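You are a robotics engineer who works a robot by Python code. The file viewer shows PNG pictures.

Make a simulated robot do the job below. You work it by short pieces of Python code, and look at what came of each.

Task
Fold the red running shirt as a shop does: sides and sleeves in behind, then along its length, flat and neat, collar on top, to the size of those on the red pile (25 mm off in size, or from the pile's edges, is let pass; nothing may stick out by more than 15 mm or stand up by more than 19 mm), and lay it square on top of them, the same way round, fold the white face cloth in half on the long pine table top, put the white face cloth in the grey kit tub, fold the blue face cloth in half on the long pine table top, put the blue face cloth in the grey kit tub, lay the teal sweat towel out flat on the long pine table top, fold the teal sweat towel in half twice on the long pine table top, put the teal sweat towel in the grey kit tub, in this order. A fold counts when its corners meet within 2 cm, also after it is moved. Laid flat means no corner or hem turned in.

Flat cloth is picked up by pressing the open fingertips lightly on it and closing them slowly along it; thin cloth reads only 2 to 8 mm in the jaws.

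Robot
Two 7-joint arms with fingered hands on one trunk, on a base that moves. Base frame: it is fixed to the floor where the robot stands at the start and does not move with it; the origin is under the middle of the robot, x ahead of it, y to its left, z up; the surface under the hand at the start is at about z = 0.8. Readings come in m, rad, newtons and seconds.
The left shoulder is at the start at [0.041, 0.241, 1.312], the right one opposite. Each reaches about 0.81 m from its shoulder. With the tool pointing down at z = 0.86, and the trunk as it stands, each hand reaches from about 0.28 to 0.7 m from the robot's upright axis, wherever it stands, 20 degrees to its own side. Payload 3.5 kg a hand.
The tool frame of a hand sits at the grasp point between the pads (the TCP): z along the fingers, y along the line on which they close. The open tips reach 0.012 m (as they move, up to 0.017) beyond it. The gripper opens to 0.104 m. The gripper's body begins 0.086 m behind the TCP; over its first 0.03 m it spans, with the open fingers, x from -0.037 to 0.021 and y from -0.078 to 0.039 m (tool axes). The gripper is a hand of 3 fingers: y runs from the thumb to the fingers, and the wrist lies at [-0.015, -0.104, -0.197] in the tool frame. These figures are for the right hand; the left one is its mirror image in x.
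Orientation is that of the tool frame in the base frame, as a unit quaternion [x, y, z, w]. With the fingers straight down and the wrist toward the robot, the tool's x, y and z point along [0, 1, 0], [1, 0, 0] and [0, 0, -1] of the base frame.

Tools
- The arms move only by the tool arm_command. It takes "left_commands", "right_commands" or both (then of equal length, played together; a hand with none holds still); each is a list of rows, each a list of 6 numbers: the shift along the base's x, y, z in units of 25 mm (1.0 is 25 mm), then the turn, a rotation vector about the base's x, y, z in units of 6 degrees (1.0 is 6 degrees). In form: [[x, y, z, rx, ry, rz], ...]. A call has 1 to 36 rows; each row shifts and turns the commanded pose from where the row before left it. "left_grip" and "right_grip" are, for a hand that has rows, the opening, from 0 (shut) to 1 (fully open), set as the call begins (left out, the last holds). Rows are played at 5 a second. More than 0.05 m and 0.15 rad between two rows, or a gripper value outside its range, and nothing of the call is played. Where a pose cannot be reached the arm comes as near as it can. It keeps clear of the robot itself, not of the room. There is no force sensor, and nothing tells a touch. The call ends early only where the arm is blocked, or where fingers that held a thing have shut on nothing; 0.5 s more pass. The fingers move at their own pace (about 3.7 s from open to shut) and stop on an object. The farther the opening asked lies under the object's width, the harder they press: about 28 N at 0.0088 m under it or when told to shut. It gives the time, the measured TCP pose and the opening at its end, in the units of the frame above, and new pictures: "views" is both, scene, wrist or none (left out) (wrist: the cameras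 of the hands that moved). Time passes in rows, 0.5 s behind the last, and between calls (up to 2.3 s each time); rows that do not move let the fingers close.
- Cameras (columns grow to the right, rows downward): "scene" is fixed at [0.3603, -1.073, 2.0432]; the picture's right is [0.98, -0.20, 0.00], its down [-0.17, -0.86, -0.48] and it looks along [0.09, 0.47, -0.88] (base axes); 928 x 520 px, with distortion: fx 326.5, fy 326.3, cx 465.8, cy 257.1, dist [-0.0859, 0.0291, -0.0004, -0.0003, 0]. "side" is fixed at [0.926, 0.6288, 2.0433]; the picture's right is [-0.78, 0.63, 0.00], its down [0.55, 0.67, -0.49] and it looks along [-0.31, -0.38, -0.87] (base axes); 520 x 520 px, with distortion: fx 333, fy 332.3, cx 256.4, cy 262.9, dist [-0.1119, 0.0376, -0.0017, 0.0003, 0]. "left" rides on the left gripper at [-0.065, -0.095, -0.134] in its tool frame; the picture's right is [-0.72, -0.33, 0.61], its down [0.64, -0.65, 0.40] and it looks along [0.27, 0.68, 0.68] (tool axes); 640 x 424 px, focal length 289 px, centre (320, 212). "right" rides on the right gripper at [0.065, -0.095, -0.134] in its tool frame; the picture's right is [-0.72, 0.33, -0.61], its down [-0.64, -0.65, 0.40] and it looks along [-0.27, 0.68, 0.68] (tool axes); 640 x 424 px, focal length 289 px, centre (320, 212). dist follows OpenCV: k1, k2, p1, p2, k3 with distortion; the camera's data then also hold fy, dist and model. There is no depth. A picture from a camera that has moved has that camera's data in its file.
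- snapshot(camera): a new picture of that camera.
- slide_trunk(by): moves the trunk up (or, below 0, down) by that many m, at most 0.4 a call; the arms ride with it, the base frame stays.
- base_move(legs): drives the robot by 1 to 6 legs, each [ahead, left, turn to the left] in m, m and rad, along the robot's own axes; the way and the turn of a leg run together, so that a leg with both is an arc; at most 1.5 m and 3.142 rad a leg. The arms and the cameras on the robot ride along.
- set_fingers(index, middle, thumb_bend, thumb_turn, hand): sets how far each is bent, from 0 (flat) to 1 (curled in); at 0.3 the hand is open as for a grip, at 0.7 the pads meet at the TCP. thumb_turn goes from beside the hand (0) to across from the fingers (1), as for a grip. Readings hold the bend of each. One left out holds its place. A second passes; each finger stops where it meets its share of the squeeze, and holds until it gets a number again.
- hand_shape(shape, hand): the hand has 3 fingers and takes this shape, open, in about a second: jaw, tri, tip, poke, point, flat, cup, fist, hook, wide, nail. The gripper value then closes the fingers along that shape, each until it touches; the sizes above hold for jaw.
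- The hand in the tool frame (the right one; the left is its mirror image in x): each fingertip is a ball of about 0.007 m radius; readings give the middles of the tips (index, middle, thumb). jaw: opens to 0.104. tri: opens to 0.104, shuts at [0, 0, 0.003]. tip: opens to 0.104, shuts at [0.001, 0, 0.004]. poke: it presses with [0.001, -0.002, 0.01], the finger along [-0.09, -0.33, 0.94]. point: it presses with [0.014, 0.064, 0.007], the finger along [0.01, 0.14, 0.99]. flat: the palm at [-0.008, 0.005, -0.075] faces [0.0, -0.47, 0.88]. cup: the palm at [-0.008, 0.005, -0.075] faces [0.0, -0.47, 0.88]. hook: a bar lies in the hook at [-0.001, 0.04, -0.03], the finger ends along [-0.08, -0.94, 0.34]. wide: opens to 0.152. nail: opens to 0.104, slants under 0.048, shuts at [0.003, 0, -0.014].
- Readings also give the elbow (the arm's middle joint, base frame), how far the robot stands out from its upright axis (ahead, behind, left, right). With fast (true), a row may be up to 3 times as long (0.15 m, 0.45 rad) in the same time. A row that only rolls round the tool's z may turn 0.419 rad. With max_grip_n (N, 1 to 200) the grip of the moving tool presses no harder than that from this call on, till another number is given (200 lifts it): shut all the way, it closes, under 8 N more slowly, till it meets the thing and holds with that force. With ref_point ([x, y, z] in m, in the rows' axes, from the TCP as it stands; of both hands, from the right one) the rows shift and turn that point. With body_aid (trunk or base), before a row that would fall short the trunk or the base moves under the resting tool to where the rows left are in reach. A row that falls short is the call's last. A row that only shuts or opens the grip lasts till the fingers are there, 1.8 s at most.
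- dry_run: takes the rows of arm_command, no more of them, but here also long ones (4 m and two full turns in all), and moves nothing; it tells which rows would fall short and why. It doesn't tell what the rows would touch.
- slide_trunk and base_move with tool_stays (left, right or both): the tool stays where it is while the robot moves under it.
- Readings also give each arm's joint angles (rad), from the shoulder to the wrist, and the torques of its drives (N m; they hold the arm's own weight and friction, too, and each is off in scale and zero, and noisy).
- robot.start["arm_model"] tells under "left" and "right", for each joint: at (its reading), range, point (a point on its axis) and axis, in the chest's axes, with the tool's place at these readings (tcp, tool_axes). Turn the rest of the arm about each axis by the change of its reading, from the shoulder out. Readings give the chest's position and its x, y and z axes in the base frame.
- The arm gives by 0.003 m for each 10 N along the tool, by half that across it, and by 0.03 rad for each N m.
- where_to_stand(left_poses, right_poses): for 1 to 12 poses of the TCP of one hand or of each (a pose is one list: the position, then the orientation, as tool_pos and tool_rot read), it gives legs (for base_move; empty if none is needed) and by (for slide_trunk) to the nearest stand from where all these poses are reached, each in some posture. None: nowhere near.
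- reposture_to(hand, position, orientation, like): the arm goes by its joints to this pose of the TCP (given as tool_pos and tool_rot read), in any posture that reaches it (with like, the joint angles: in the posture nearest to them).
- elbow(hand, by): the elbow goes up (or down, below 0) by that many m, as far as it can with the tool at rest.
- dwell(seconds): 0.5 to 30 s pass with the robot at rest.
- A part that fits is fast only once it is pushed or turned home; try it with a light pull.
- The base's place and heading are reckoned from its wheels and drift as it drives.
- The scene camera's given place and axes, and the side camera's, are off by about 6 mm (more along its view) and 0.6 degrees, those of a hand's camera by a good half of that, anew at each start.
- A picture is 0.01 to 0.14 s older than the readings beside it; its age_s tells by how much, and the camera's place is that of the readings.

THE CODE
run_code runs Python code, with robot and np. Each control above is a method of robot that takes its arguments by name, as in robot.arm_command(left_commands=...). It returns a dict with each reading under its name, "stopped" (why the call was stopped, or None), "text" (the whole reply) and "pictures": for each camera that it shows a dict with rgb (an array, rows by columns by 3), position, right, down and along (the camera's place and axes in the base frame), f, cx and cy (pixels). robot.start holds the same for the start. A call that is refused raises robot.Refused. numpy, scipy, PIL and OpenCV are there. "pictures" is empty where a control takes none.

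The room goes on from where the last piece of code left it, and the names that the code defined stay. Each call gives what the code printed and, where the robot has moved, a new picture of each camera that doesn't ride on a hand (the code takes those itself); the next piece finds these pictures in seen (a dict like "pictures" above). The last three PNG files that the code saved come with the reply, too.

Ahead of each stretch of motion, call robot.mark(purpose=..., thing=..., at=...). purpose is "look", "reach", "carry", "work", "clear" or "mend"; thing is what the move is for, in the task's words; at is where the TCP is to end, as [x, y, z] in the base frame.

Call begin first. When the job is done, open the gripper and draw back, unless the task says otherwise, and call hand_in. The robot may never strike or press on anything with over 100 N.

Request:
begin()

```text
The code runs in /workdir/runs/start0.
time: 0.0
left_tool_pos: [0.4327, 0.2736, 1.1193]
left_tool_rot: [0.707, 0.707, -0.001, 0.001]
left_grip_width: 0.1037
left_shape: jaw
left_bend: [0.3, 0.3, 0.3, 0.97]
left_fingertips: [[-0.0055, 0.058, 0.0032], [0.0112, 0.0588, 0.0047], [-0.0002, -0.0599, 0.0025]]
left_joint angles: [0.723, 0.965, -0.466, 2.295, 0.846, -1.682, 0.836]
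left_joint torques: [11.88, 3.34, 5.71, 1.64, -0.54, 0.45, 0.13]
left_elbow: [0.173, 0.481, 1.184]
right_tool_pos: [0.3883, -0.1295, 1.0531]
right_tool_rot: [0.707, 0.708, 0.0, 0.0]
right_grip_width: 0.1035
right_shape: jaw
right_bend: [0.3, 0.3, 0.3, 0.97]
right_fingertips: [[0.005, 0.0579, 0.0027], [-0.011, 0.0582, 0.004], [0.0001, -0.0592, 0.0016]]
right_joint angles: [1.012, 0.693, -1.185, 2.384, 0.552, -1.796, 1.365]
right_joint torques: [8.98, 1.12, 4.14, 2.18, -0.51, 0.21, -0.01]
right_elbow: [0.25, -0.413, 1.177]
trunk travel left (down, up): [-0.407, 0.347]
robot x, y, heading: [-0.0014, 0.0018, -0.001]
stands out: [0.51, 0.24, 0.56, 0.48]
chest position: [0.0208, 0.0, 1.3131]
chest axes: [[0.9983, 0.0, -0.0578], [0.0, 1.0, 0.0], [0.0578, 0.0, 0.9983]]
at 0 s; pictures: scene, side
```

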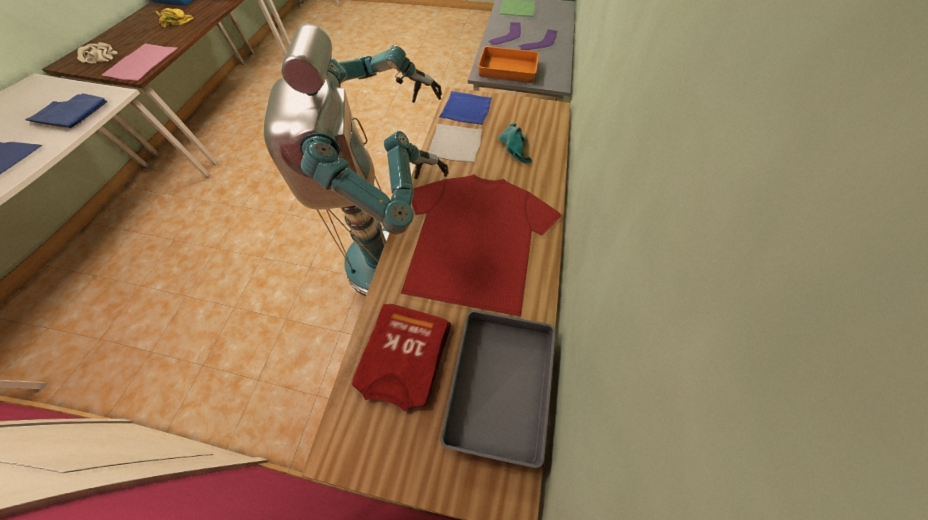

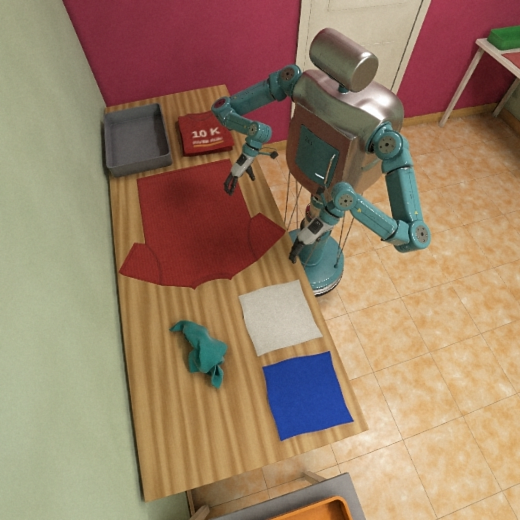

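```python
import numpy as np, cv2, json
from PIL import Image
print(robot.start.keys())
for k,v in robot.start.items():
    if k not in('pictures','text'): print(k, v)
for c,p in robot.start['pictures'].items():
    print(c,{k:(v if k!='rgb' else v.shape) for k,v in p.items()})
import os; print(os.listdir('.'))
```

```text
dict_keys(['stopped', 'text', 'time', 'left_tool_pos', 'left_tool_rot', 'left_grip_width', 'left_shape', 'left_bend', 'left_fingertips', 'left_joint angles', 'left_joint torques', 'left_elbow', 'right_tool_pos', 'right_tool_rot', 'right_grip_width', 'right_shape', 'right_bend', 'right_fingertips', 'right_joint angles', 'right_joint torques', 'right_elbow', 'trunk travel left (down, up)', 'robot x, y, heading', 'stands out', 'chest position', 'chest axes', 'pictures', 'arm_model'])
stopped None
time 0.0
left_tool_pos [0.4327, 0.2736, 1.1193]
left_tool_rot [0.707, 0.707, -0.001, 0.001]
left_grip_width 0.1037
left_shape jaw
left_bend [0.3, 0.3, 0.3, 0.97]
left_fingertips [[-0.0055, 0.058, 0.0032], [0.0112, 0.0588, 0.0047], [-0.0002, -0.0599, 0.0025]]
left_joint angles [0.723, 0.965, -0.466, 2.295, 0.846, -1.682, 0.836]
left_joint torques [11.88, 3.34, 5.71, 1.64, -0.54, 0.45, 0.13]
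left_elbow [0.173, 0.481, 1.184]
right_tool_pos [0.3883, -0.1295, 1.0531]
right_tool_rot [0.707, 0.708, 0.0, 0.0]
right_grip_width 0.1035
right_shape jaw
right_bend [0.3, 0.3, 0.3, 0.97]
right_fingertips [[0.005, 0.0579, 0.0027], [-0.011, 0.0582, 0.004], [0.0001, -0.0592, 0.0016]]
right_joint angles [1.012, 0.693, -1.185, 2.384, 0.552, -1.796, 1.365]
right_joint torques [8.98, 1.12, 4.14, 2.18, -0.51, 0.21, -0.01]
right_elbow [0.25, -0.413, 1.177]
trunk travel left (down, up) [-0.407, 0.347]
robot x, y, heading [-0.0014, 0.0018, -0.001]
stands out [0.51, 0.24, 0.56, 0.48]
chest position [0.0208, 0.0, 1.3131]
chest axes [[0.9983, 0.0, -0.0578], [0.0, 1.0, 0.0], [0.0578, 0.0, 0.9983]]
arm_model {'left': {'at': [0.72309, 0.96569, -0.46653, 2.29441, 0.84561, -1.68215, 0.83601], 'range': [[-1.15192, 2.96706], [-0.40143, 2.56563], [-2.56563, 2.56563], [0.03491, 2.51327], [-2.86234, 2.86234], [-2.00713, 2.00713], [-3.00197, 3.00197]], 'point': [[0.02, 0.1735, 0.0], [0.02, 0.2405, 0.0], [0.0541, 0.3149, -0.0386], [0.1598, 0.4812, -0.1196], [0.2241, 0.4285, -0.0768], [0.3067, 0.2891, 0.0212], [0.3423, 0.289, -0.0207]], 'axis': [[0.0, -1.0, 0.0], [0.7498, 0.0, 0.6617], [-0.3764, -0.8224, 0.4265], [0.1487, -0.508, -0.8484], [-0.4361, 0.7363, -0.5174], [-0.5656, -0.6714, -0.4789], [-0.6472, 0.0014, 0.7623]], 'slides': [False, False, False, False, False, False, False], 'tcp': [0.4224, 0.2736, -0.1696], 'tool_axes': [[-0.0001, 1.0, -0.002], [0.9983, 0.0002, 0.0581], [0.0581, -0.002, -0.9983]]}, 'right': {'at': [1.01159, 0.69272, -1.18508, 2.38499, 0.55135, -1.79629, 1.36415], 'range': [[-1.15192, 2.96706], [-0.40143, 2.56563], [-2.56563, 2.56563], [0.03491, 2.51327], [-2.86234, 2.86234], [-2.00713, 2.00713], [-3.00197, 3.00197]], 'point': [[0.02, -0.1735, 0.0], [0.02, -0.2405, 0.0], [0.079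, -0.2983, -0.0369], [0.2369, -0.4126, -0.123], [0.265, -0.3254, -0.1042], [0.2663, -0.1448, -0.0473], [0.3019, -0.1447, -0.0893]], 'axis': [[0.0, -1.0, 0.0], [-0.5305, 0.0, -0.8477], [0.6523, -0.6386, -0.4083], [0.2879, -0.2895, 0.9128], [0.007, 0.9538, 0.3003], [0.7469, -0.2047, 0.6327], [0.6465, 0.0011, -0.7629]], 'slides': [False, False, False, False, False, False, False], 'tcp': [0.3819, -0.1295, -0.2383], 'tool_axes': [[-0.0011, 1.0, 0.0005], [0.9984, 0.0011, 0.0572], [0.0572, 0.0005, -0.9984]]}}
scene {'position': array([ 0.3603, -1.073 ,  2.0432]), 'right': array([ 0.9807, -0.1956,  0.    ]), 'down': array([-0.1714, -0.8592, -0.4821]), 'along': array([ 0.0943,  0.4728, -0.8761]), 'f': 326.5, 'cx': 465.8, 'cy': 257.1, 'fy': 326.3, 'dist': array([-0.0859,  0.0291, -0.0004, -0.0003,  0.    ]), 'model': 'radial', 'age_s': 0.048, 'rgb': (520, 928, 3)}
right {'position': array([ 0.2929, -0.0646,  1.1874]), 'right': array([ 0.3281, -0.7185,  0.6131]), 'down': array([-0.6512, -0.6423, -0.4042]), 'along': array([ 0.6842, -0.2667, -0.6787]), 'f': 288.7, 'cx': 320.0, 'cy': 212.0, 'age_s': 0.032, 'rgb': (424, 640, 3)}
left {'position': array([0.3368, 0.2095, 1.2535]), 'right': array([-0.3248, -0.721 , -0.612 ]), 'down': array([-0.6535,  0.6389, -0.4059]), 'along': array([ 0.6837,  0.2681, -0.6788]), 'f': 288.7, 'cx': 320.0, 'cy': 212.0, 'age_s': 0.028, 'rgb': (424, 640, 3)}
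side {'position': array([0.926 , 0.6288, 2.0433]), 'right': array([-0.775 ,  0.6319,  0.    ]), 'down': array([ 0.5493,  0.6737, -0.4943]), 'along': array([-0.3124, -0.3831, -0.8693]), 'f': 333.0, 'cx': 256.4, 'cy': 262.9, 'fy': 332.3, 'dist': array([-0.1119,  0.0376, -0.0017,  0.0003,  0.    ]), 'model': 'radial', 'age_s': 0.035, 'rgb': (520, 520, 3)}
['now.json', '.link', '.new', '.mark', '.shown', 'printed.txt', 'pics']
at 0 s; pictures: none, as the robot has not moved
```

```python
def K(p): return np.array([[p['f'],0,p['cx']],[0,p.get('fy',p['f']),p['cy']],[0,0,1.]])
def Rm(p): return np.array([p['right'],p['down'],p['along']],float)
def dist(p): return np.array(p.get('dist',np.zeros(5)),float)
def proj(p,P):
    P=np.asarray(P,float).reshape(-1,3)
    c=(P-p['position'])@Rm(p).T
    x=c[:,0]/c[:,2];y=c[:,1]/c[:,2]
    k1,k2,p1,p2,k3=dist(p)
    r2=x*x+y*y; g=1+k1*r2+k2*r2*r2+k3*r2**3
    xd=x*g+2*p1*x*y+p2*(r2+2*x*x); yd=y*g+p1*(r2+2*y*y)+2*p2*x*y
    out=np.stack([xd*p['f']+p['cx'],yd*p.get('fy',p['f'])+p['cy']],1)
    out[c[:,2]<0.01]=-1e4
    return out
def ray(p,uv):
    uv=np.asarray(uv,float).reshape(-1,1,2)
    n=cv2.undistortPointsIter(uv,K(p),dist(p),None,None,(cv2.TERM_CRITERIA_COUNT|cv2.TERM_CRITERIA_EPS,50,1e-9)).reshape(-1,2)
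    d=np.c_[n,np.ones(len(n))]@Rm(p)
    return d/np.linalg.norm(d,axis=1,keepdims=True)
def onz(p,uv,z):
    d=ray(p,uv); t=(z-p['position'][2])/d[:,2]
    return p['position']+d*t[:,None]
def tri(ps,uvs):
    A=np.zeros((3,3));b=np.zeros(3);ds=[]
    for p,uv in zip(ps,uvs):
        d=ray(p,uv)[0];M=np.eye(3)-np.outer(d,d);A+=M;b+=M@p['position'];ds.append(M)
    X=np.linalg.solve(A,b)
    return X,[round(float(np.linalg.norm(M@(X-p['position']))),4) for M,p in zip(ds,ps)]
def ortho(p,x0,x1,y0,y1,z=0.8,res=0.001,grid=0.05,interp=cv2.INTER_CUBIC):
    # picture: up=+x, left=+y (as the robot sees it)
    xs=np.arange(x1,x0,-res);ys=np.arange(y1,y0,-res)
    Y,X=np.meshgrid(ys,xs)
    uv=proj(p,np.c_[X.ravel(),Y.ravel(),np.full(X.size,z)]).reshape(X.shape+(2,)).astype(np.float32)
    im=cv2.remap(np.ascontiguousarray(p['rgb']),uv[...,0],uv[...,1],interp)
    if grid:
        ov=im.copy()
        for x in np.arange(np.ceil(x0/grid-1e-6)*grid,x1,grid):
            r=int(round((x1-x)/res));cv2.line(ov,(0,r),(im.shape[1],r),(255,255,255),1)
        for y in np.arange(np.ceil(y0/grid-1e-6)*grid,y1,grid):
            c=int(round((y1-y)/res));cv2.line(ov,(c,0),(c,im.shape[0]),(255,255,255),1)
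        im=cv2.addWeighted(im,0.78,ov,0.22,0)
        st=1 if grid/res>=45 else 2
        for x in np.arange(np.ceil(x0/grid/st-1e-6)*grid*st,x1,grid*st):
            r=int(round((x1-x)/res));cv2.putText(im,'%.2f'%x,(2,r+4),0,0.4,(255,255,0),1)
        for y in np.arange(np.ceil(y0/grid/st-1e-6)*grid*st,y1,grid*st):
            c=int(round((y1-y)/res));cv2.putText(im,'%.2f'%y,(c-17,12),0,0.4,(255,255,0),1)
    return im
def save(im,n): Image.fromarray(im).save(n+'.png')
def crop(p,u0,v0,u1,v1,s=4):
    im=cv2.resize(p['rgb'][v0:v1,u0:u1],None,fx=s,fy=s,interpolation=cv2.INTER_CUBIC)
    st=20 if s<6 else 10
    for u in range((u0//st+1)*st,u1,st):
        cv2.putText(im,str(u),(int((u-u0+.5)*s)-10,12),0,0.35,(255,255,0),1);cv2.line(im,(int((u-u0+.5)*s),14),(int((u-u0+.5)*s),20),(255,255,0),1)
    for v in range((v0//st+1)*st,v1,st):
        cv2.putText(im,str(v),(0,int((v-v0+.5)*s)+4),0,0.35,(255,255,0),1);cv2.line(im,(24,int((v-v0+.5)*s)),(30,int((v-v0+.5)*s)),(255,255,0),1)
    return im
S0=robot.start['pictures']
save(np.vstack([ortho(S0['scene'],0.15,1.15,-1.5,0.9,res=0.0016,grid=0.1),ortho(S0['side'],0.15,1.15,-1.5,0.9,res=0.0016,grid=0.1)]),'a')
save(np.hstack([S0['left']['rgb'],S0['right']['rgb']]),'b')
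```

```text
at 0 s; pictures: a.png, b.png
```

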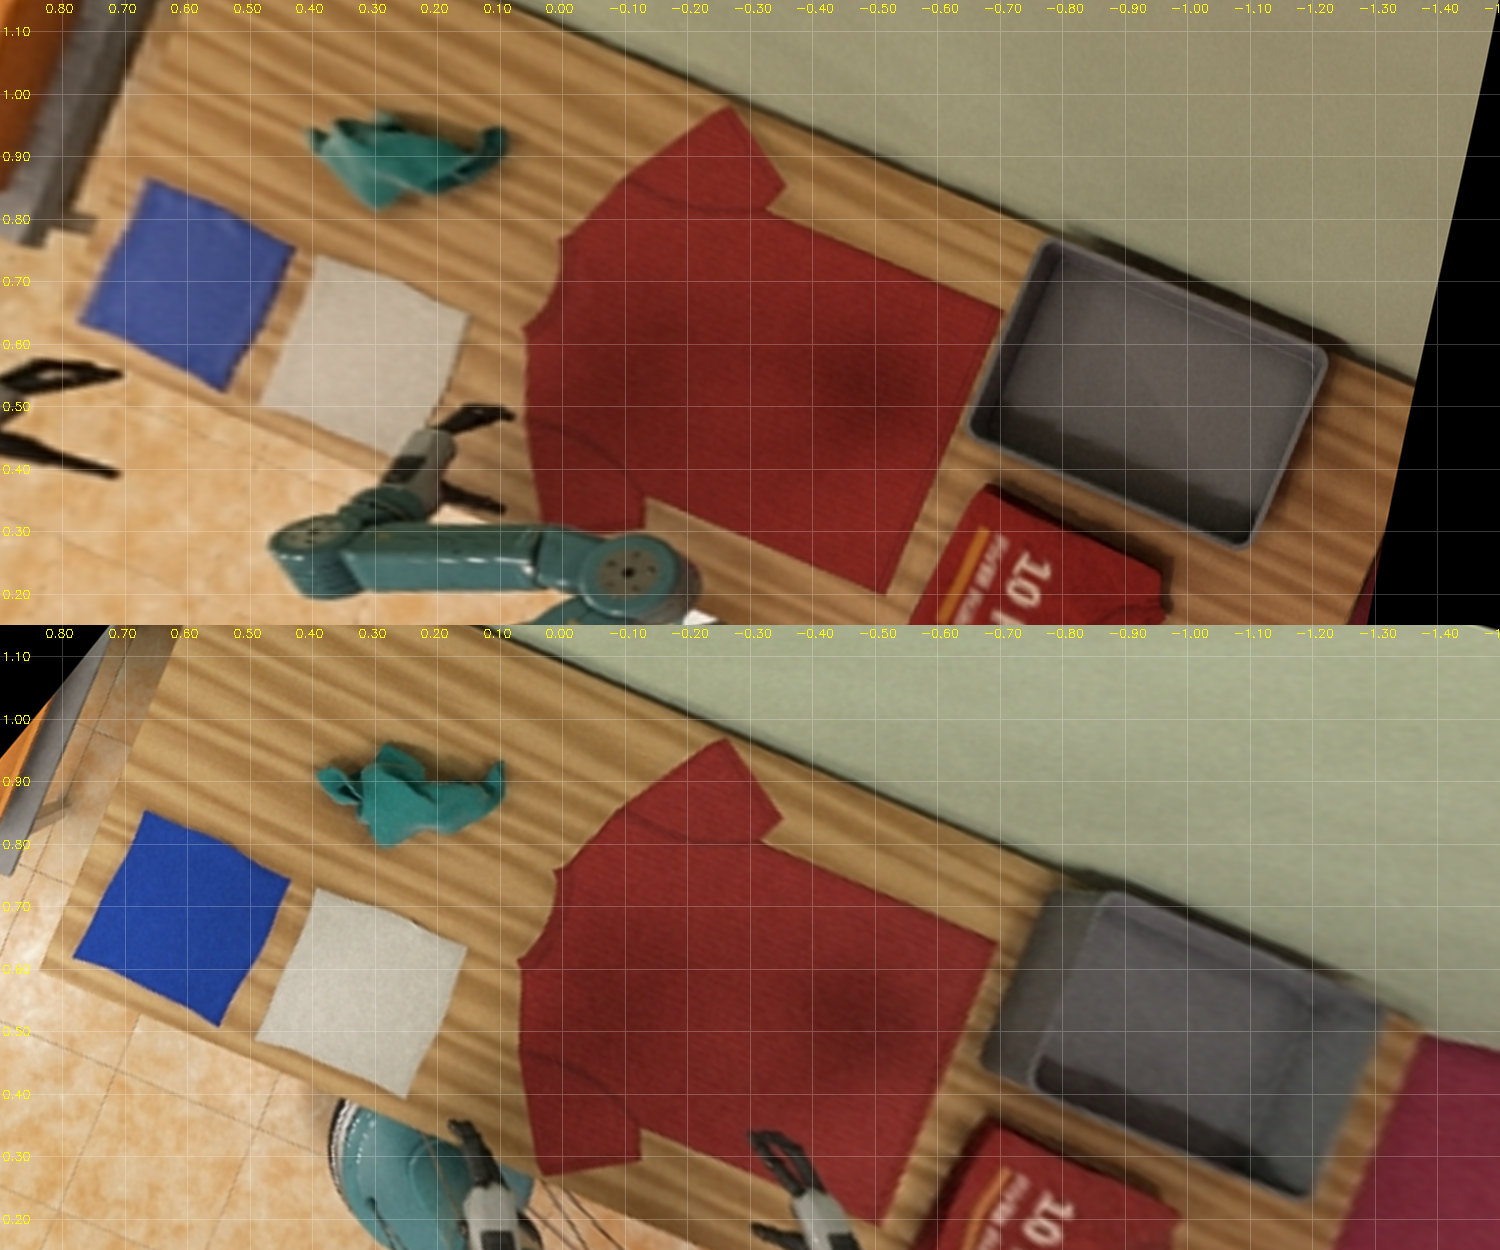

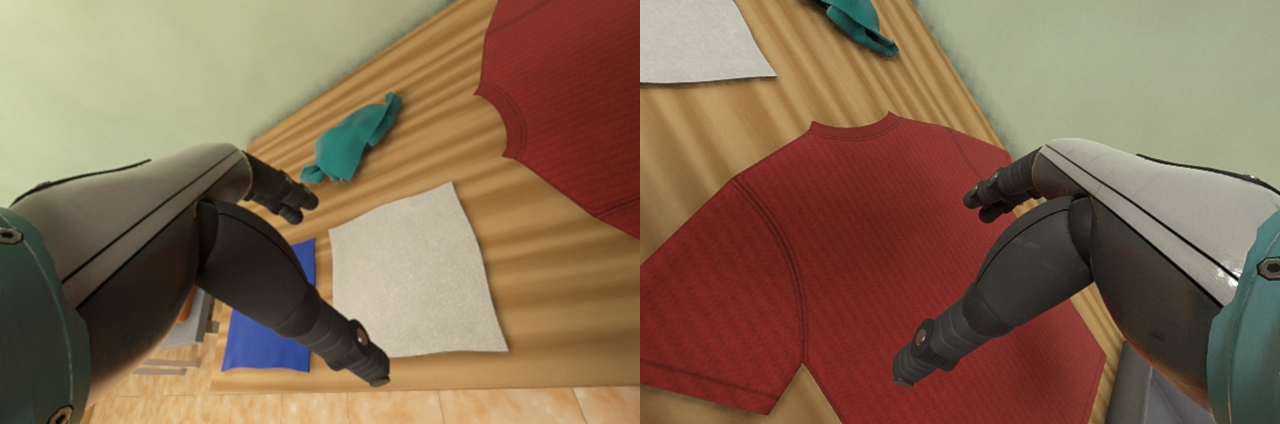

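```python
TH=np.radians(-22.7)
def Rz(a): return np.array([[np.cos(a),-np.sin(a),0],[np.sin(a),np.cos(a),0],[0,0,1.]])
RT=Rz(TH)
def t2b(P): return np.asarray(P,float)@RT.T
def b2t(P): return np.asarray(P,float)@RT
def camT(p):
    q=dict(p)
    for k in('position','right','down','along'): q[k]=b2t(p[k])
    return q
T0={c:camT(p) for c,p in S0.items()}
save(np.vstack([ortho(T0['scene'],0.15,1.15,-1.2,1.15,res=0.0016,grid=0.1),ortho(T0['side'],0.15,1.15,-1.2,1.15,res=0.0016,grid=0.1)]),'a')
save(crop(S0['scene'],335,285,475,425,7),'b')
save(crop(S0['side'],160,100,250,170,10),'c')
```

```text
at 0 s; pictures: a.png, b.png, c.png
```

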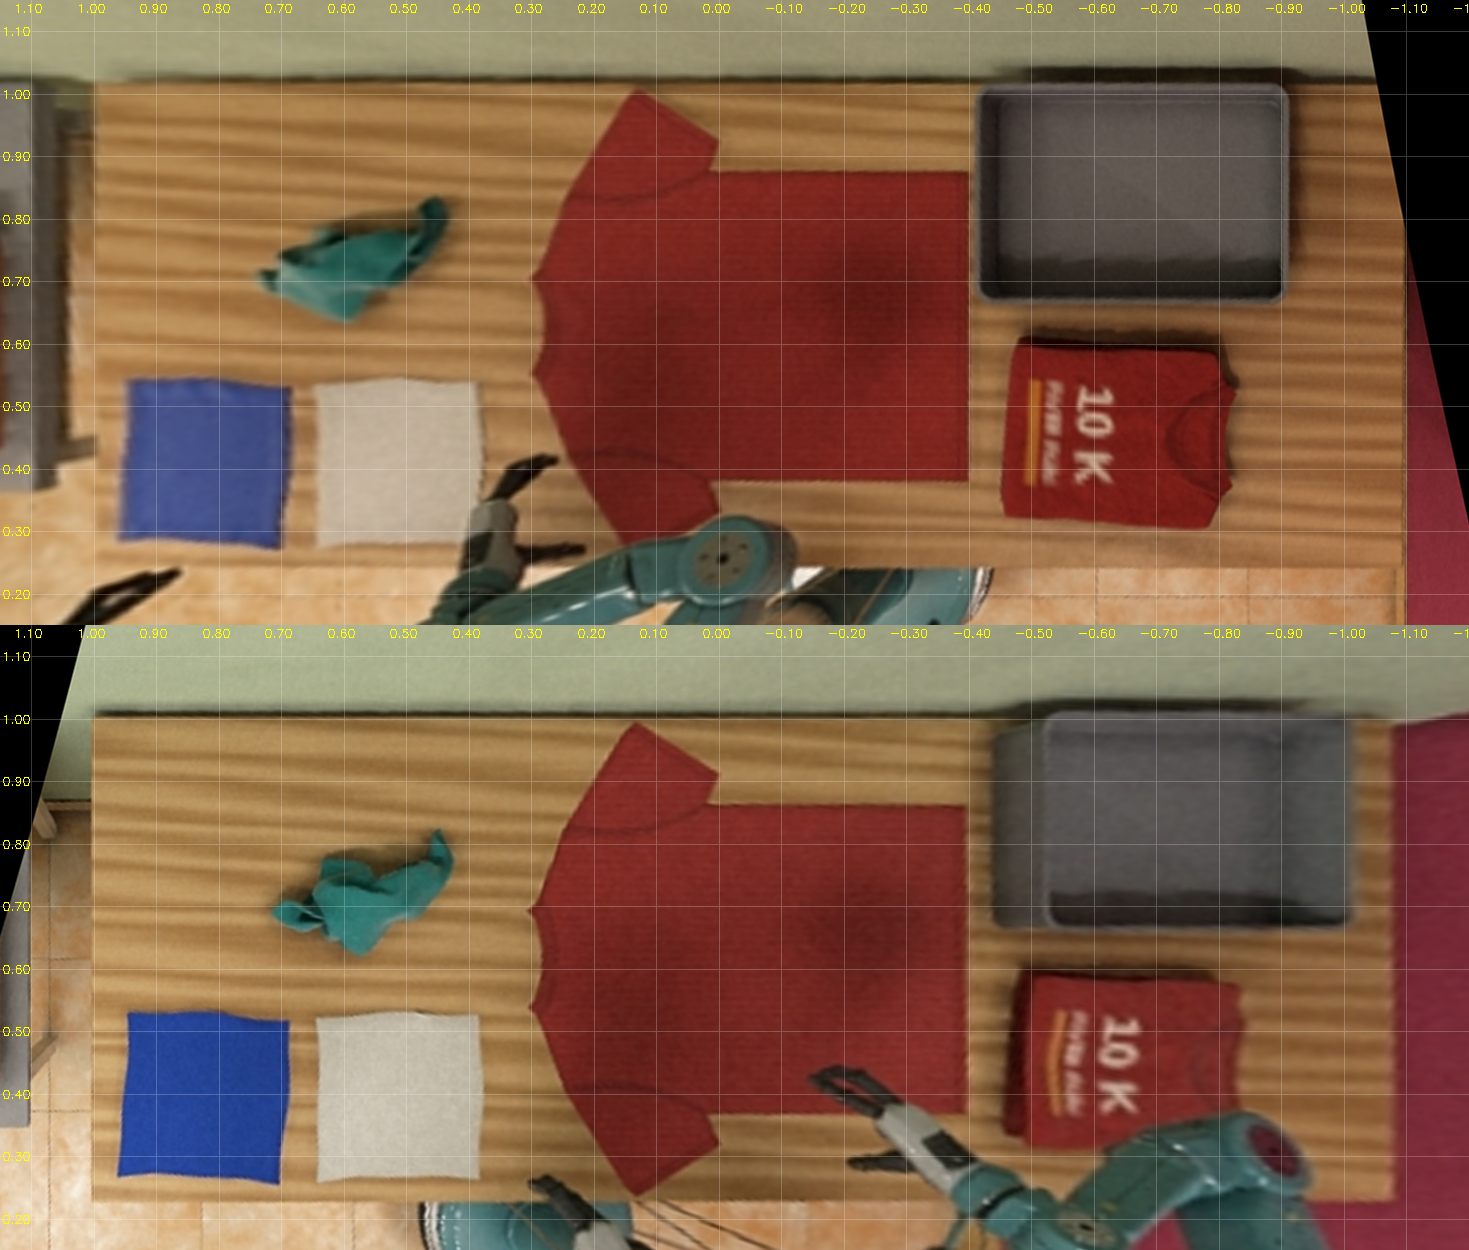

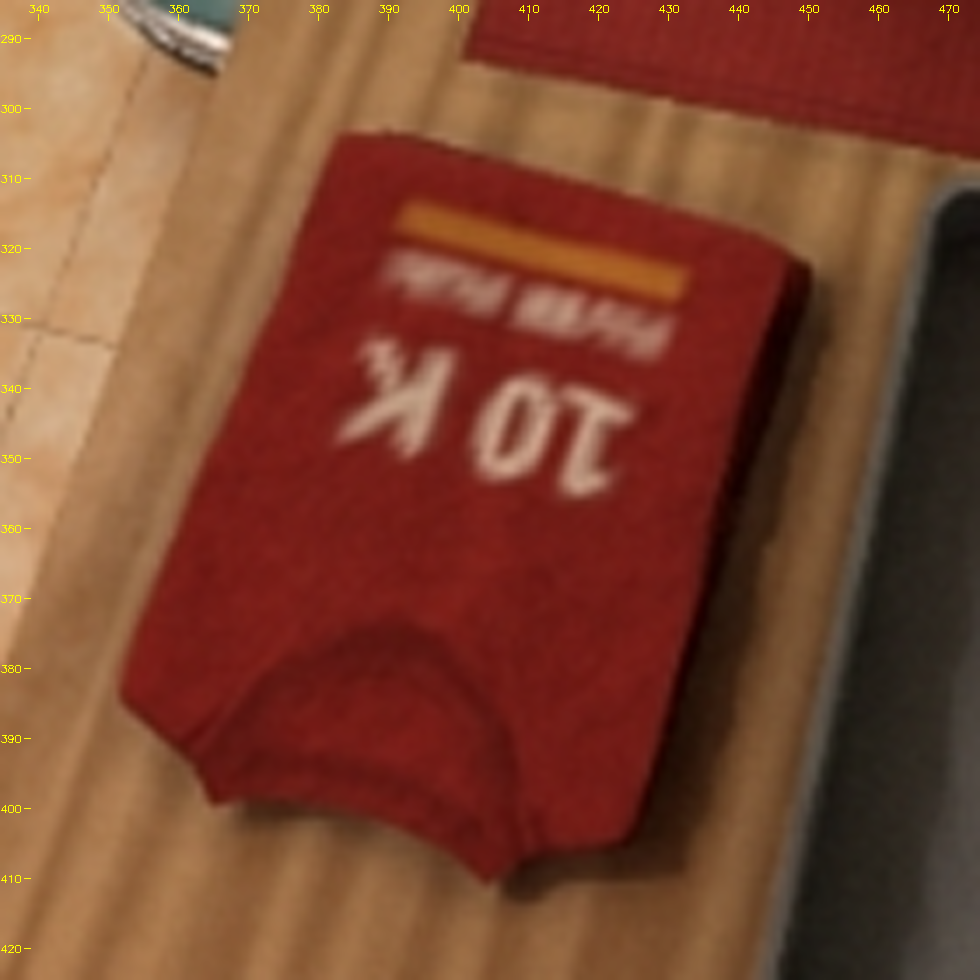

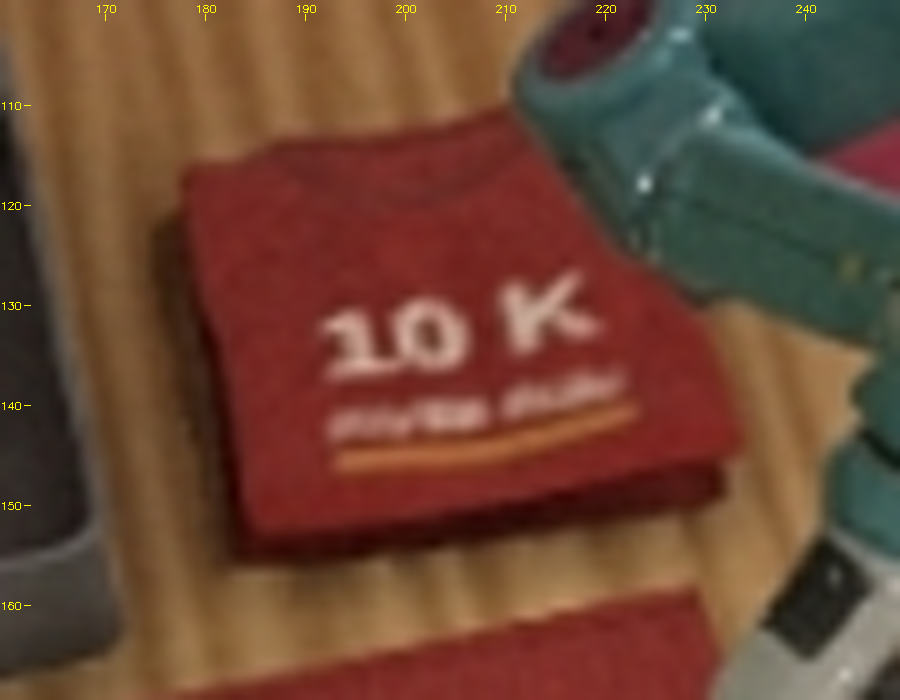

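```python
save(np.vstack([ortho(T0['left'],0.2,1.05,-0.5,1.05,res=0.0012,grid=0.05),ortho(T0['right'],0.2,1.05,-0.5,1.05,res=0.0012,grid=0.05)]),'a')
save(crop(S0['scene'],390,80,580,330,5),'b')
save(crop(S0['side'],105,145,375,450,4),'c')
```

```text
at 0 s; pictures: a.png, b.png, c.png
```

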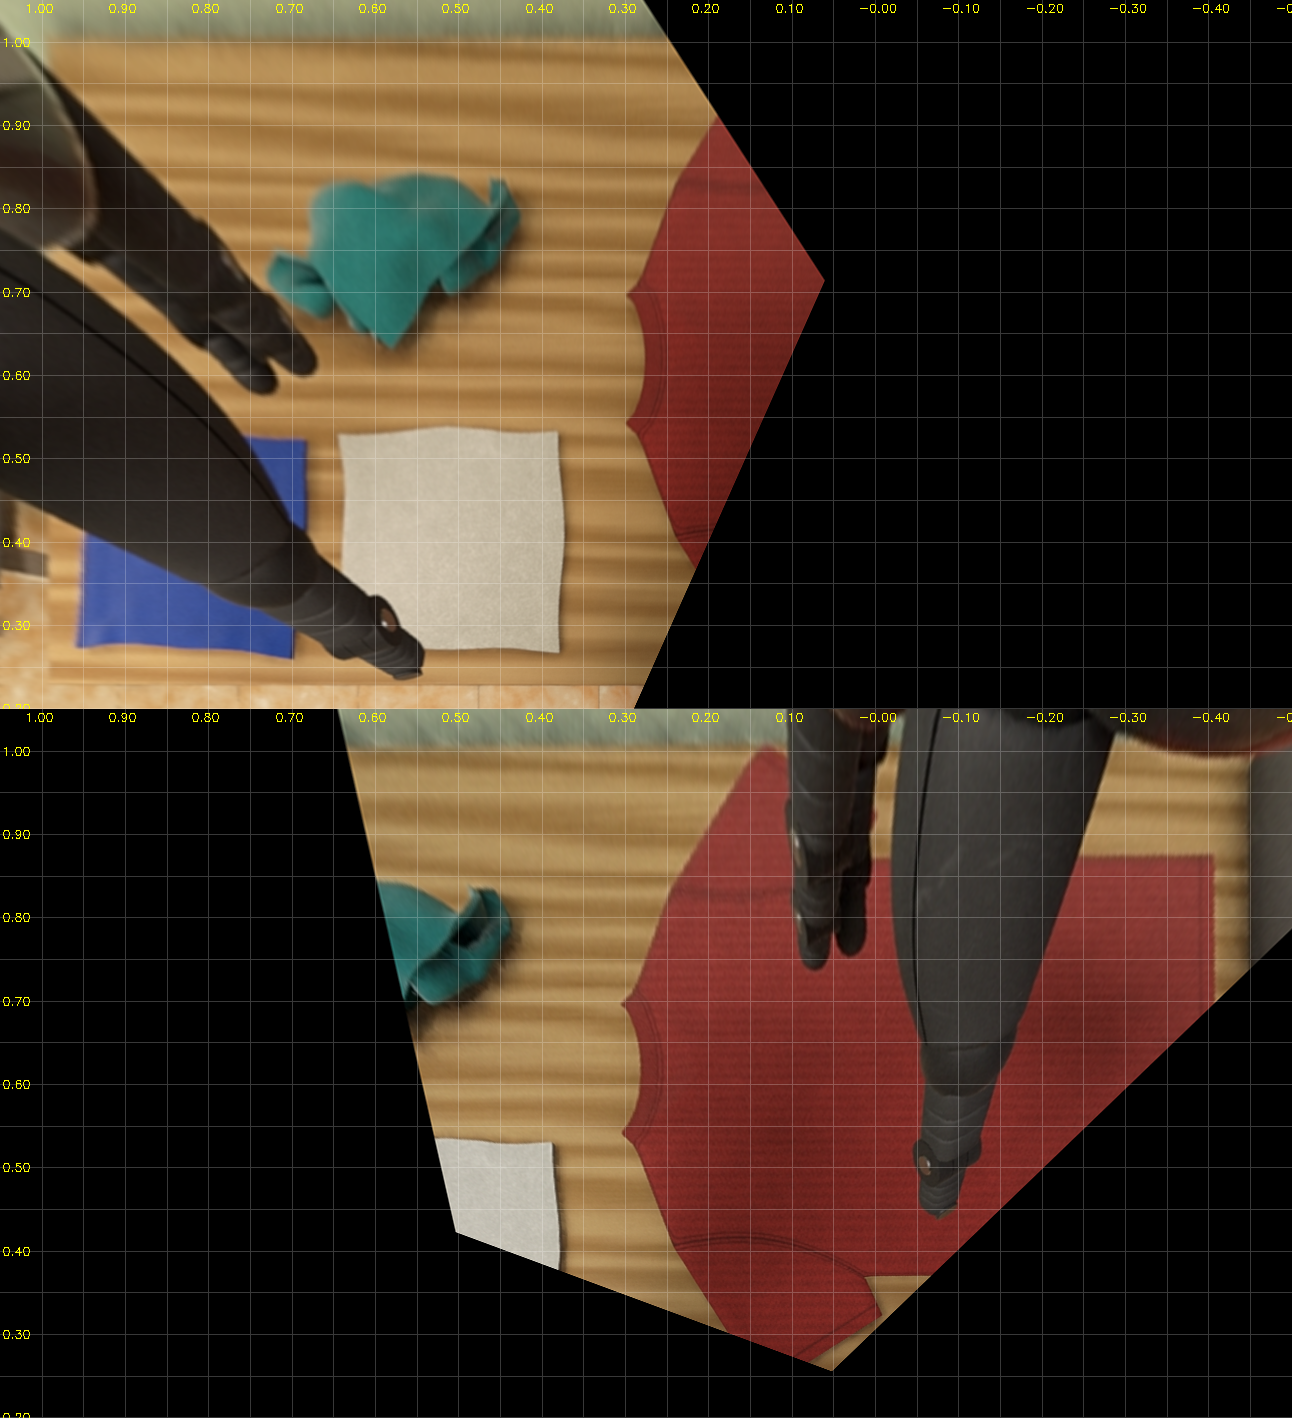

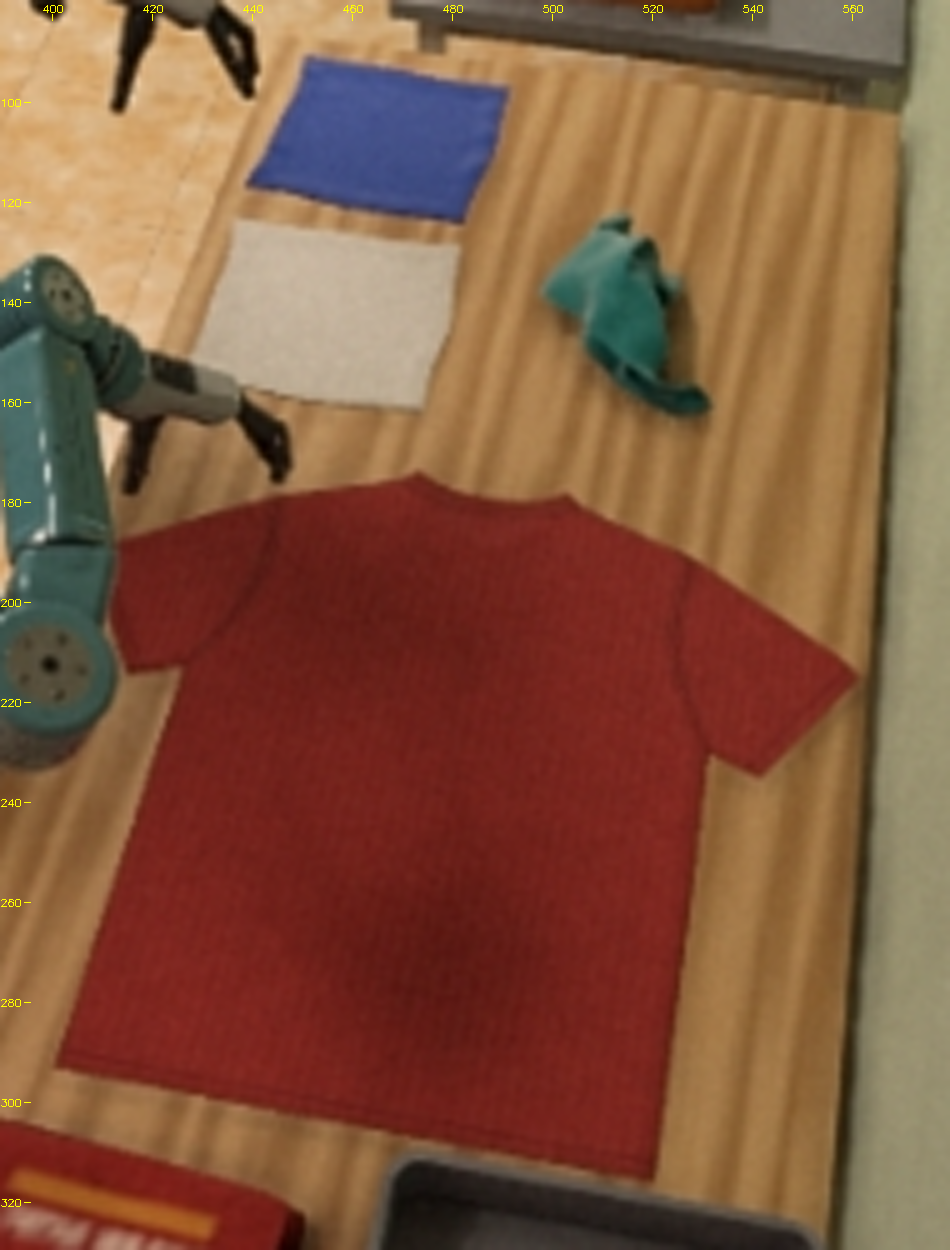

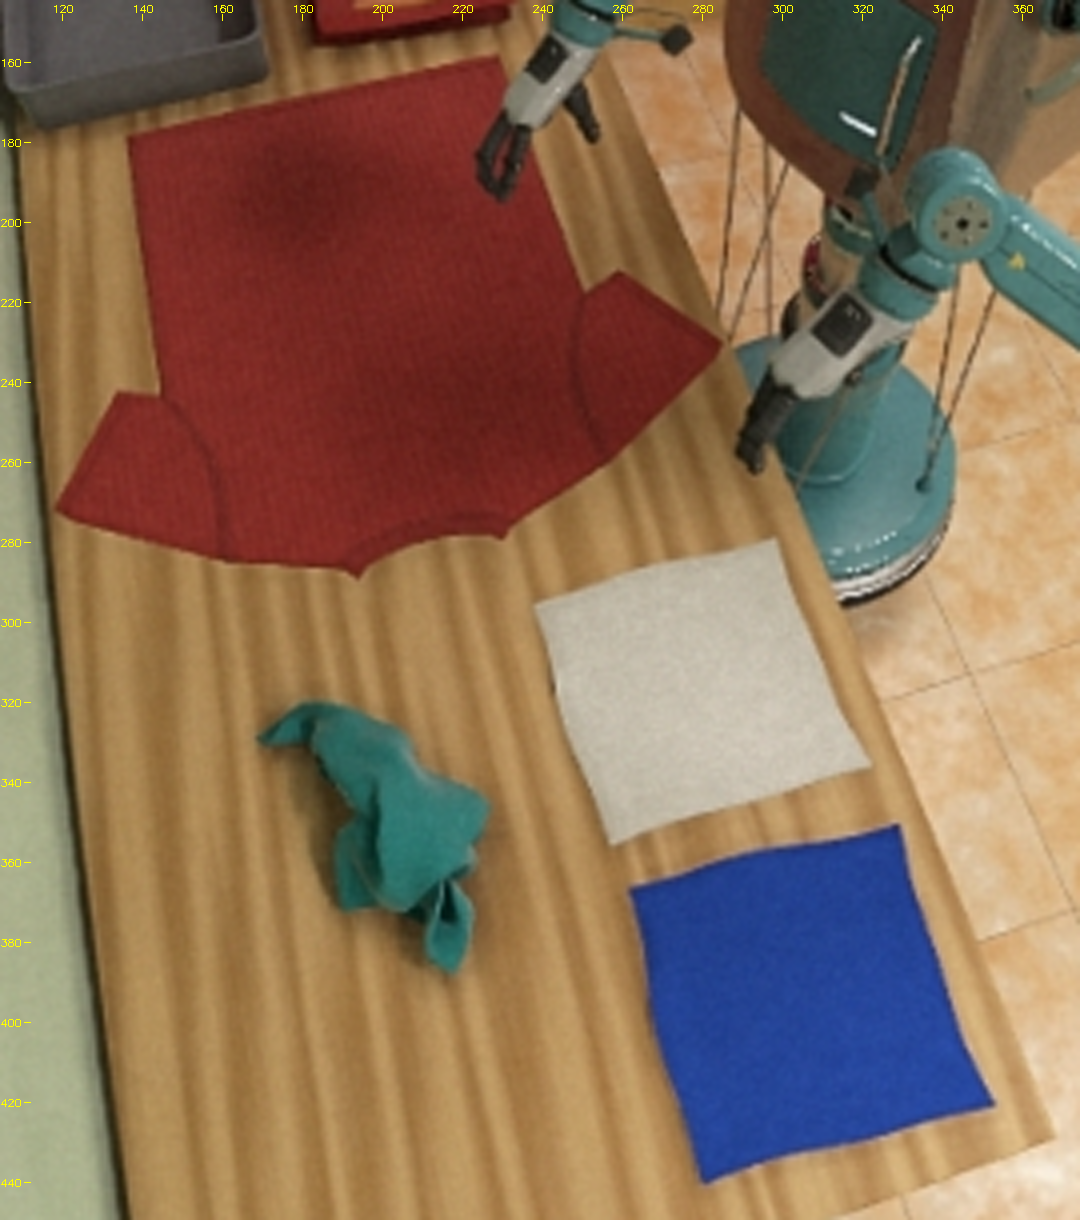

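```python
from scipy.spatial.transform import Rotation as Rot
from scipy.optimize import least_squares
def cs(x,y): return (390+x/5-.5,80+y/5-.5)
def cd(x,y): return (105+x/4-.5,145+y/4-.5)
def co(c,x,y):
    if c=='right': y-=709
    return tuple(proj(T0[c],[1.05-y*.0012,1.05-x*.0012,0.8])[0])
obs={'scene':dict(cn=cs(418,470),cf=cs(569,493),fst=cs(860,679),fsl=cs(760,777),fa=cs(709,755),fh=cs(654,1181),nh=cs(56,1068),na=cs(183,665),nsl=cs(128,674),wfr=cs(422,409),wfl=cs(461,244),wnl=cs(236,219),bnr=cs(245,187),bfr=cs(465,223),bfl=cs(510,89),bnl=cs(305,56)),
'side':dict(cn=cd(503,540),cf=cd(358,579),fst=cd(55,512),fsl=cd(118,391),fa=cd(160,396),fh=cd(128,138),nh=cd(499,56),na=cd(583,292),nsl=cd(619,270),nst=cd(724,344),wfr=cd(534,604),wnr=cd(777,538),wnl=cd(872,766),wfl=cd(612,846),bfr=cd(628,888),bnr=cd(900,824),bnl=cd(995,1105),bfl=cd(704,1185)),
'left':{k:co('left',*v) for k,v in dict(cn=(626,423),cf=(626,295),wfr=(558,432),wnr=(559,653),wfl=(338,434),bfr=(307,440),bnr=(294,659),bnl=(76,647)).items()},
'right':{k:co('right',*v) for k,v in dict(cn=(622,1133),cf=(621,1004),wfr=(552,1143),na=(866,1277),nsl=(882,1314),fh=(1214,855),fst=(768,744)).items()}}
def corr(p,e):
    q=dict(p);R=Rm(p)
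    q['position']=p['position']+np.asarray(e[:3])@R
    R2=Rot.from_rotvec(e[3:6]).as_matrix()@R
    q['right'],q['down'],q['along']=R2
    return q
names=list(obs['side'].keys());cams=['scene','side','left','right']
P0=np.array([onz(T0['side'],obs['side'][n],0.8)[0,:2] for n in names])
def tips(r,h):
    R=Rot.from_quat(r[h+'_tool_rot']).as_matrix()
    return b2t(np.array(r[h+'_tool_pos'])+np.array(r[h+'_fingertips'])@R.T)
tl,tr=tips(robot.start,'left'),tips(robot.start,'right')
known=[('scene',tl[2],cs(118,105)),('scene',tr[2],cs(132,487)),('side',tr[2],cd(593,135))]
def res(x):
    E=x[:24].reshape(4,6);z=x[24];P=x[25:].reshape(-1,2);r=[]
    C={c:corr(T0[c],E[i]) for i,c in enumerate(cams)}
    for i,c in enumerate(cams):
        for n,uv in obs[c].items():
            r+=list((proj(C[c],[*P[names.index(n)],z])[0]-uv)/0.6)
        s=1 if i<2 else 0.55
        r+=list(E[i,:3]/(np.array([.004,.004,.007])*s))+list(E[i,3:]/(0.007*s))
    for c,X,uv in known: r+=list((proj(C[c],X)[0]-uv)/1.0)
    return np.array(r)
sol=least_squares(res,np.r_[np.zeros(24),0.8,P0.ravel()],x_scale=0.01)
E=dict(zip(cams,sol.x[:24].reshape(4,6)));print({k:np.round(v,4) for k,v in E.items()})
cov=np.linalg.inv(sol.jac.T@sol.jac)
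print('z',sol.x[24],np.sqrt(cov[24,24]),'rms',np.sqrt(np.mean(sol.fun**2)))
PT=dict(zip(names,sol.x[25:].reshape(-1,2)))
for n in names: print(n,np.round(PT[n],3))
C0={c:corr(T0[c],E[c]) for c in cams}
for nm,a,b in [('bar near',(335+400/7-.5,285+218/7-.5),(160+636/10-.5,100+411/10-.5)),('bar far',(335+684/7-.5,285+287/7-.5),(160+334/10-.5,100+461/10-.5)),('0',(335+510/7-.5,285+428/7-.5),(160+432/10-.5,100+335/10-.5)),('sh far',(335+632/7-.5,285+843/7-.5),(160+184/10-.5,100+165/10-.5))]:
    print(nm,tri([C0['scene'],C0['side']],[a,b]))
```

```text
{'scene': array([-0.0024, -0.0002, -0.0009, -0.0005,  0.0059,  0.0007]), 'side': array([ 0.0013, -0.0003,  0.0018, -0.0045,  0.0034, -0.001 ]), 'left': array([-0.001 ,  0.0004, -0.0015,  0.0012,  0.0007,  0.0011]), 'right': array([ 0.    ,  0.0001,  0.0022,  0.0015, -0.0006, -0.0017])}
z 0.8045700609443827 0.0026033878556058054 rms 0.4243497224180373
cn [0.539 0.299]
cf [0.692 0.3  ]
fst [0.997 0.126]
fsl [ 0.913 -0.005]
fa [0.866 0.012]
fh [ 0.865 -0.4  ]
nh [ 0.372 -0.402]
na [0.369 0.011]
nsl [ 0.325 -0.007]
nst [0.238 0.128]
wfr [0.528 0.381]
wnr [0.265 0.379]
wnl [0.262 0.637]
wfl [0.524 0.642]
bfr [0.519 0.68 ]
bnr [0.257 0.696]
bnl [0.271 0.954]
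bfl [0.531 0.94 ]
bar near (array([ 0.37468685, -0.51174597,  0.83591162]), [0.0004, 0.0004])
bar far (array([ 0.53907098, -0.51827312,  0.83864621]), [0.0005, 0.0005])
0 (array([ 0.46721863, -0.6108063 ,  0.8335881 ]), [0.0001, 0.0001])
sh far (array([ 0.57985948, -0.79726772,  0.83920505]), [0.0038, 0.0038])
at 0 s; pictures: none, as the robot has not moved
```

```python
save(np.hstack([ortho(C0['scene'],0.25,0.66,-0.88,-0.40,z=0.836,res=0.0006,grid=0.05),ortho(C0['side'],0.25,0.66,-0.88,-0.40,z=0.836,res=0.0006,grid=0.05)]),'a')
def ori(yaw,tilt=0,roll=0):
    # table frame; yaw = direction of tool y (thumb->fingers) in deg; tilt>0: fingers point forward along yaw
    R0=np.array([[0,1,0],[1,0,0],[0,0,-1.]]).T
    return Rz(np.radians(yaw))@Rot.from_euler('y',-tilt,degrees=True).as_matrix()@Rot.from_euler('x',roll,degrees=True).as_matrix()@R0
def pose(P,R): return [float(v) for v in list(t2b(P))+list(Rot.from_matrix(RT@R).as_quat())]
def short(r): return {k:v for k,v in r.items() if k in('legs','by','stopped')} , r['text'][:600]
for tilt in (0,20,35):
    r=robot.where_to_stand(left_poses=[pose([0.95,0.11,0.81],ori(0,tilt)),pose([0.57,0.11,0.82],ori(0,tilt))],right_poses=[pose([0.84,-0.38,0.81],ori(0,tilt)),pose([0.68,-0.38,0.82],ori(0,tilt))])
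    print(tilt,r)
```

```text
0 {'stopped': None, 'text': 'legs: None\nby: None', 'legs': None, 'by': None, 'pictures': {}}
20 {'stopped': None, 'text': 'legs: None\nby: None', 'legs': None, 'by': None, 'pictures': {}}
35 {'stopped': None, 'text': 'legs: None\nby: None', 'legs': None, 'by': None, 'pictures': {}}
at 0 s; pictures: scene, side, a.png
```

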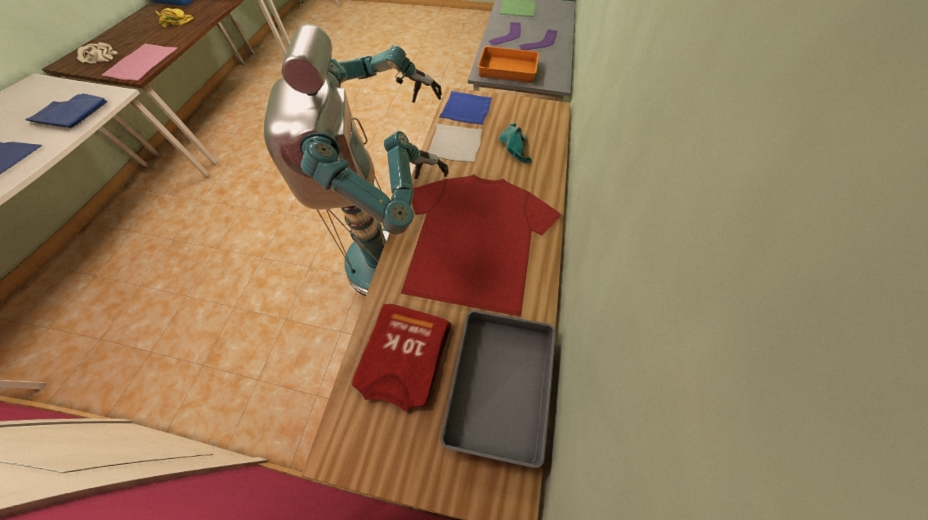

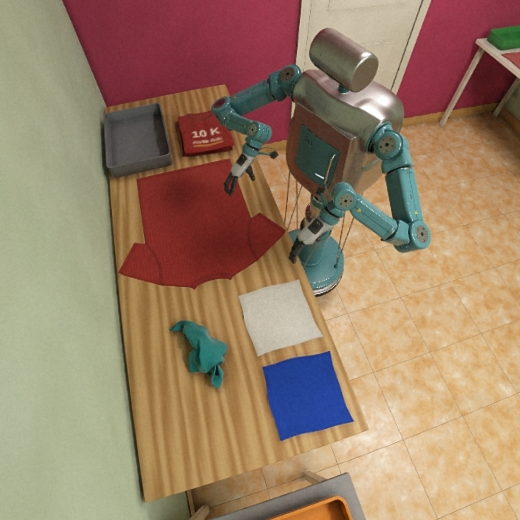

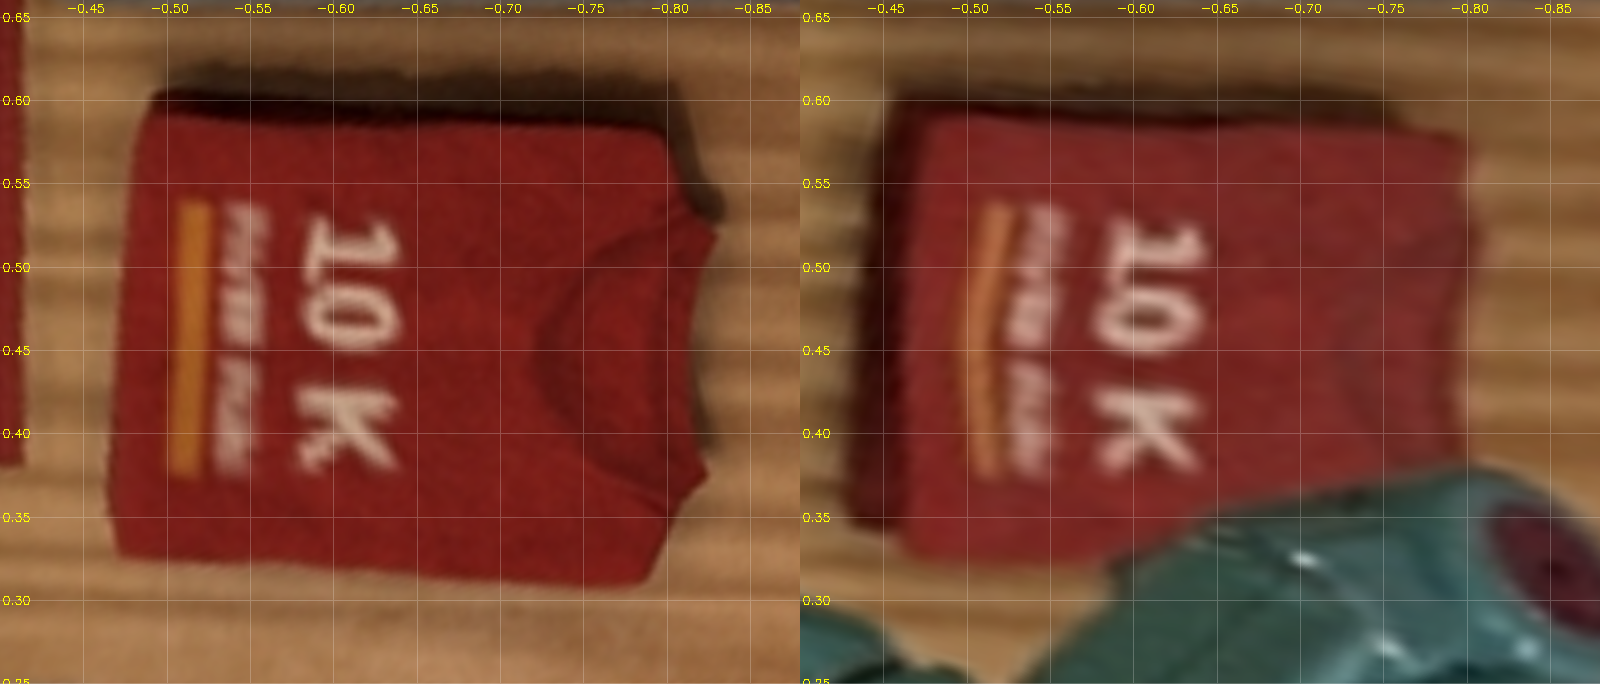

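```python
for tilt in (0,15,30,45):
  for X in (0.7,0.75,0.8,0.85,0.9,0.95):
    r=robot.where_to_stand(left_poses=[pose([X,0.15,0.812],ori(0,tilt))])
    print(tilt,X,r['legs'],r['by'])
```

```text
0 0.7 [[0.075, -0.075, 0.0], [0.0, 0.0, -0.262]] -0.2
0 0.75 [[0.075, -0.075, 0.0], [0.0, 0.0, -0.524]] -0.2
0 0.8 [[0.075, -0.075, 0.0], [0.0, 0.0, -1.047]] -0.1
0 0.85 [[0.075, 0.0, 0.0], [0.0, 0.0, -1.047]] -0.2
0 0.9 [[0.15, 0.0, 0.0], [0.0, 0.0, -1.571]] -0.1
0 0.95 [[0.15, 0.075, 0.0], [0.0, 0.0, -1.571]] -0.2
15 0.7 [[0.075, 0.0, 0.0], [0.0, 0.0, -0.262]] -0.2
15 0.75 [[0.075, -0.075, 0.0], [0.0, 0.0, -0.262]] -0.2
15 0.8 [[0.075, -0.075, 0.0], [0.0, 0.0, -0.524]] -0.2
15 0.85 [[0.075, 0.0, 0.0], [0.0, 0.0, -1.047]] -0.2
15 0.9 [[0.075, -0.075, 0.0], [0.0, 0.0, -1.047]] -0.2
15 0.95 [[0.15, 0.075, 0.0], [0.0, 0.0, -1.571]] -0.2
30 0.7 [] -0.4
30 0.75 [[0.075, -0.075, 0.0], [0.0, 0.0, -0.262]] -0.2
30 0.8 [[0.075, 0.0, 0.0], [0.0, 0.0, -0.524]] -0.2
30 0.85 [[0.075, -0.075, 0.0], [0.0, 0.0, -0.524]] -0.2
30 0.9 [[0.075, 0.0, 0.0], [0.0, 0.0, -1.047]] -0.2
30 0.95 [[0.075, -0.075, 0.0], [0.0, 0.0, -1.047]] -0.2
45 0.7 [] -0.4
45 0.75 [[0.075, -0.075, 0.0], [0.0, 0.0, -0.262]] -0.2
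45 0.8 [[0.075, 0.0, 0.0], [0.0, 0.0, -0.524]] -0.2
45 0.85 [[0.075, -0.075, 0.0], [0.0, 0.0, -0.524]] -0.2
45 0.9 [[0.075, 0.0, 0.0], [0.0, 0.0, -1.047]] -0.2
45 0.95 [[0.075, -0.075, 0.0], [0.0, 0.0, -1.047]] -0.2
at 0 s; pictures: scene, side
```

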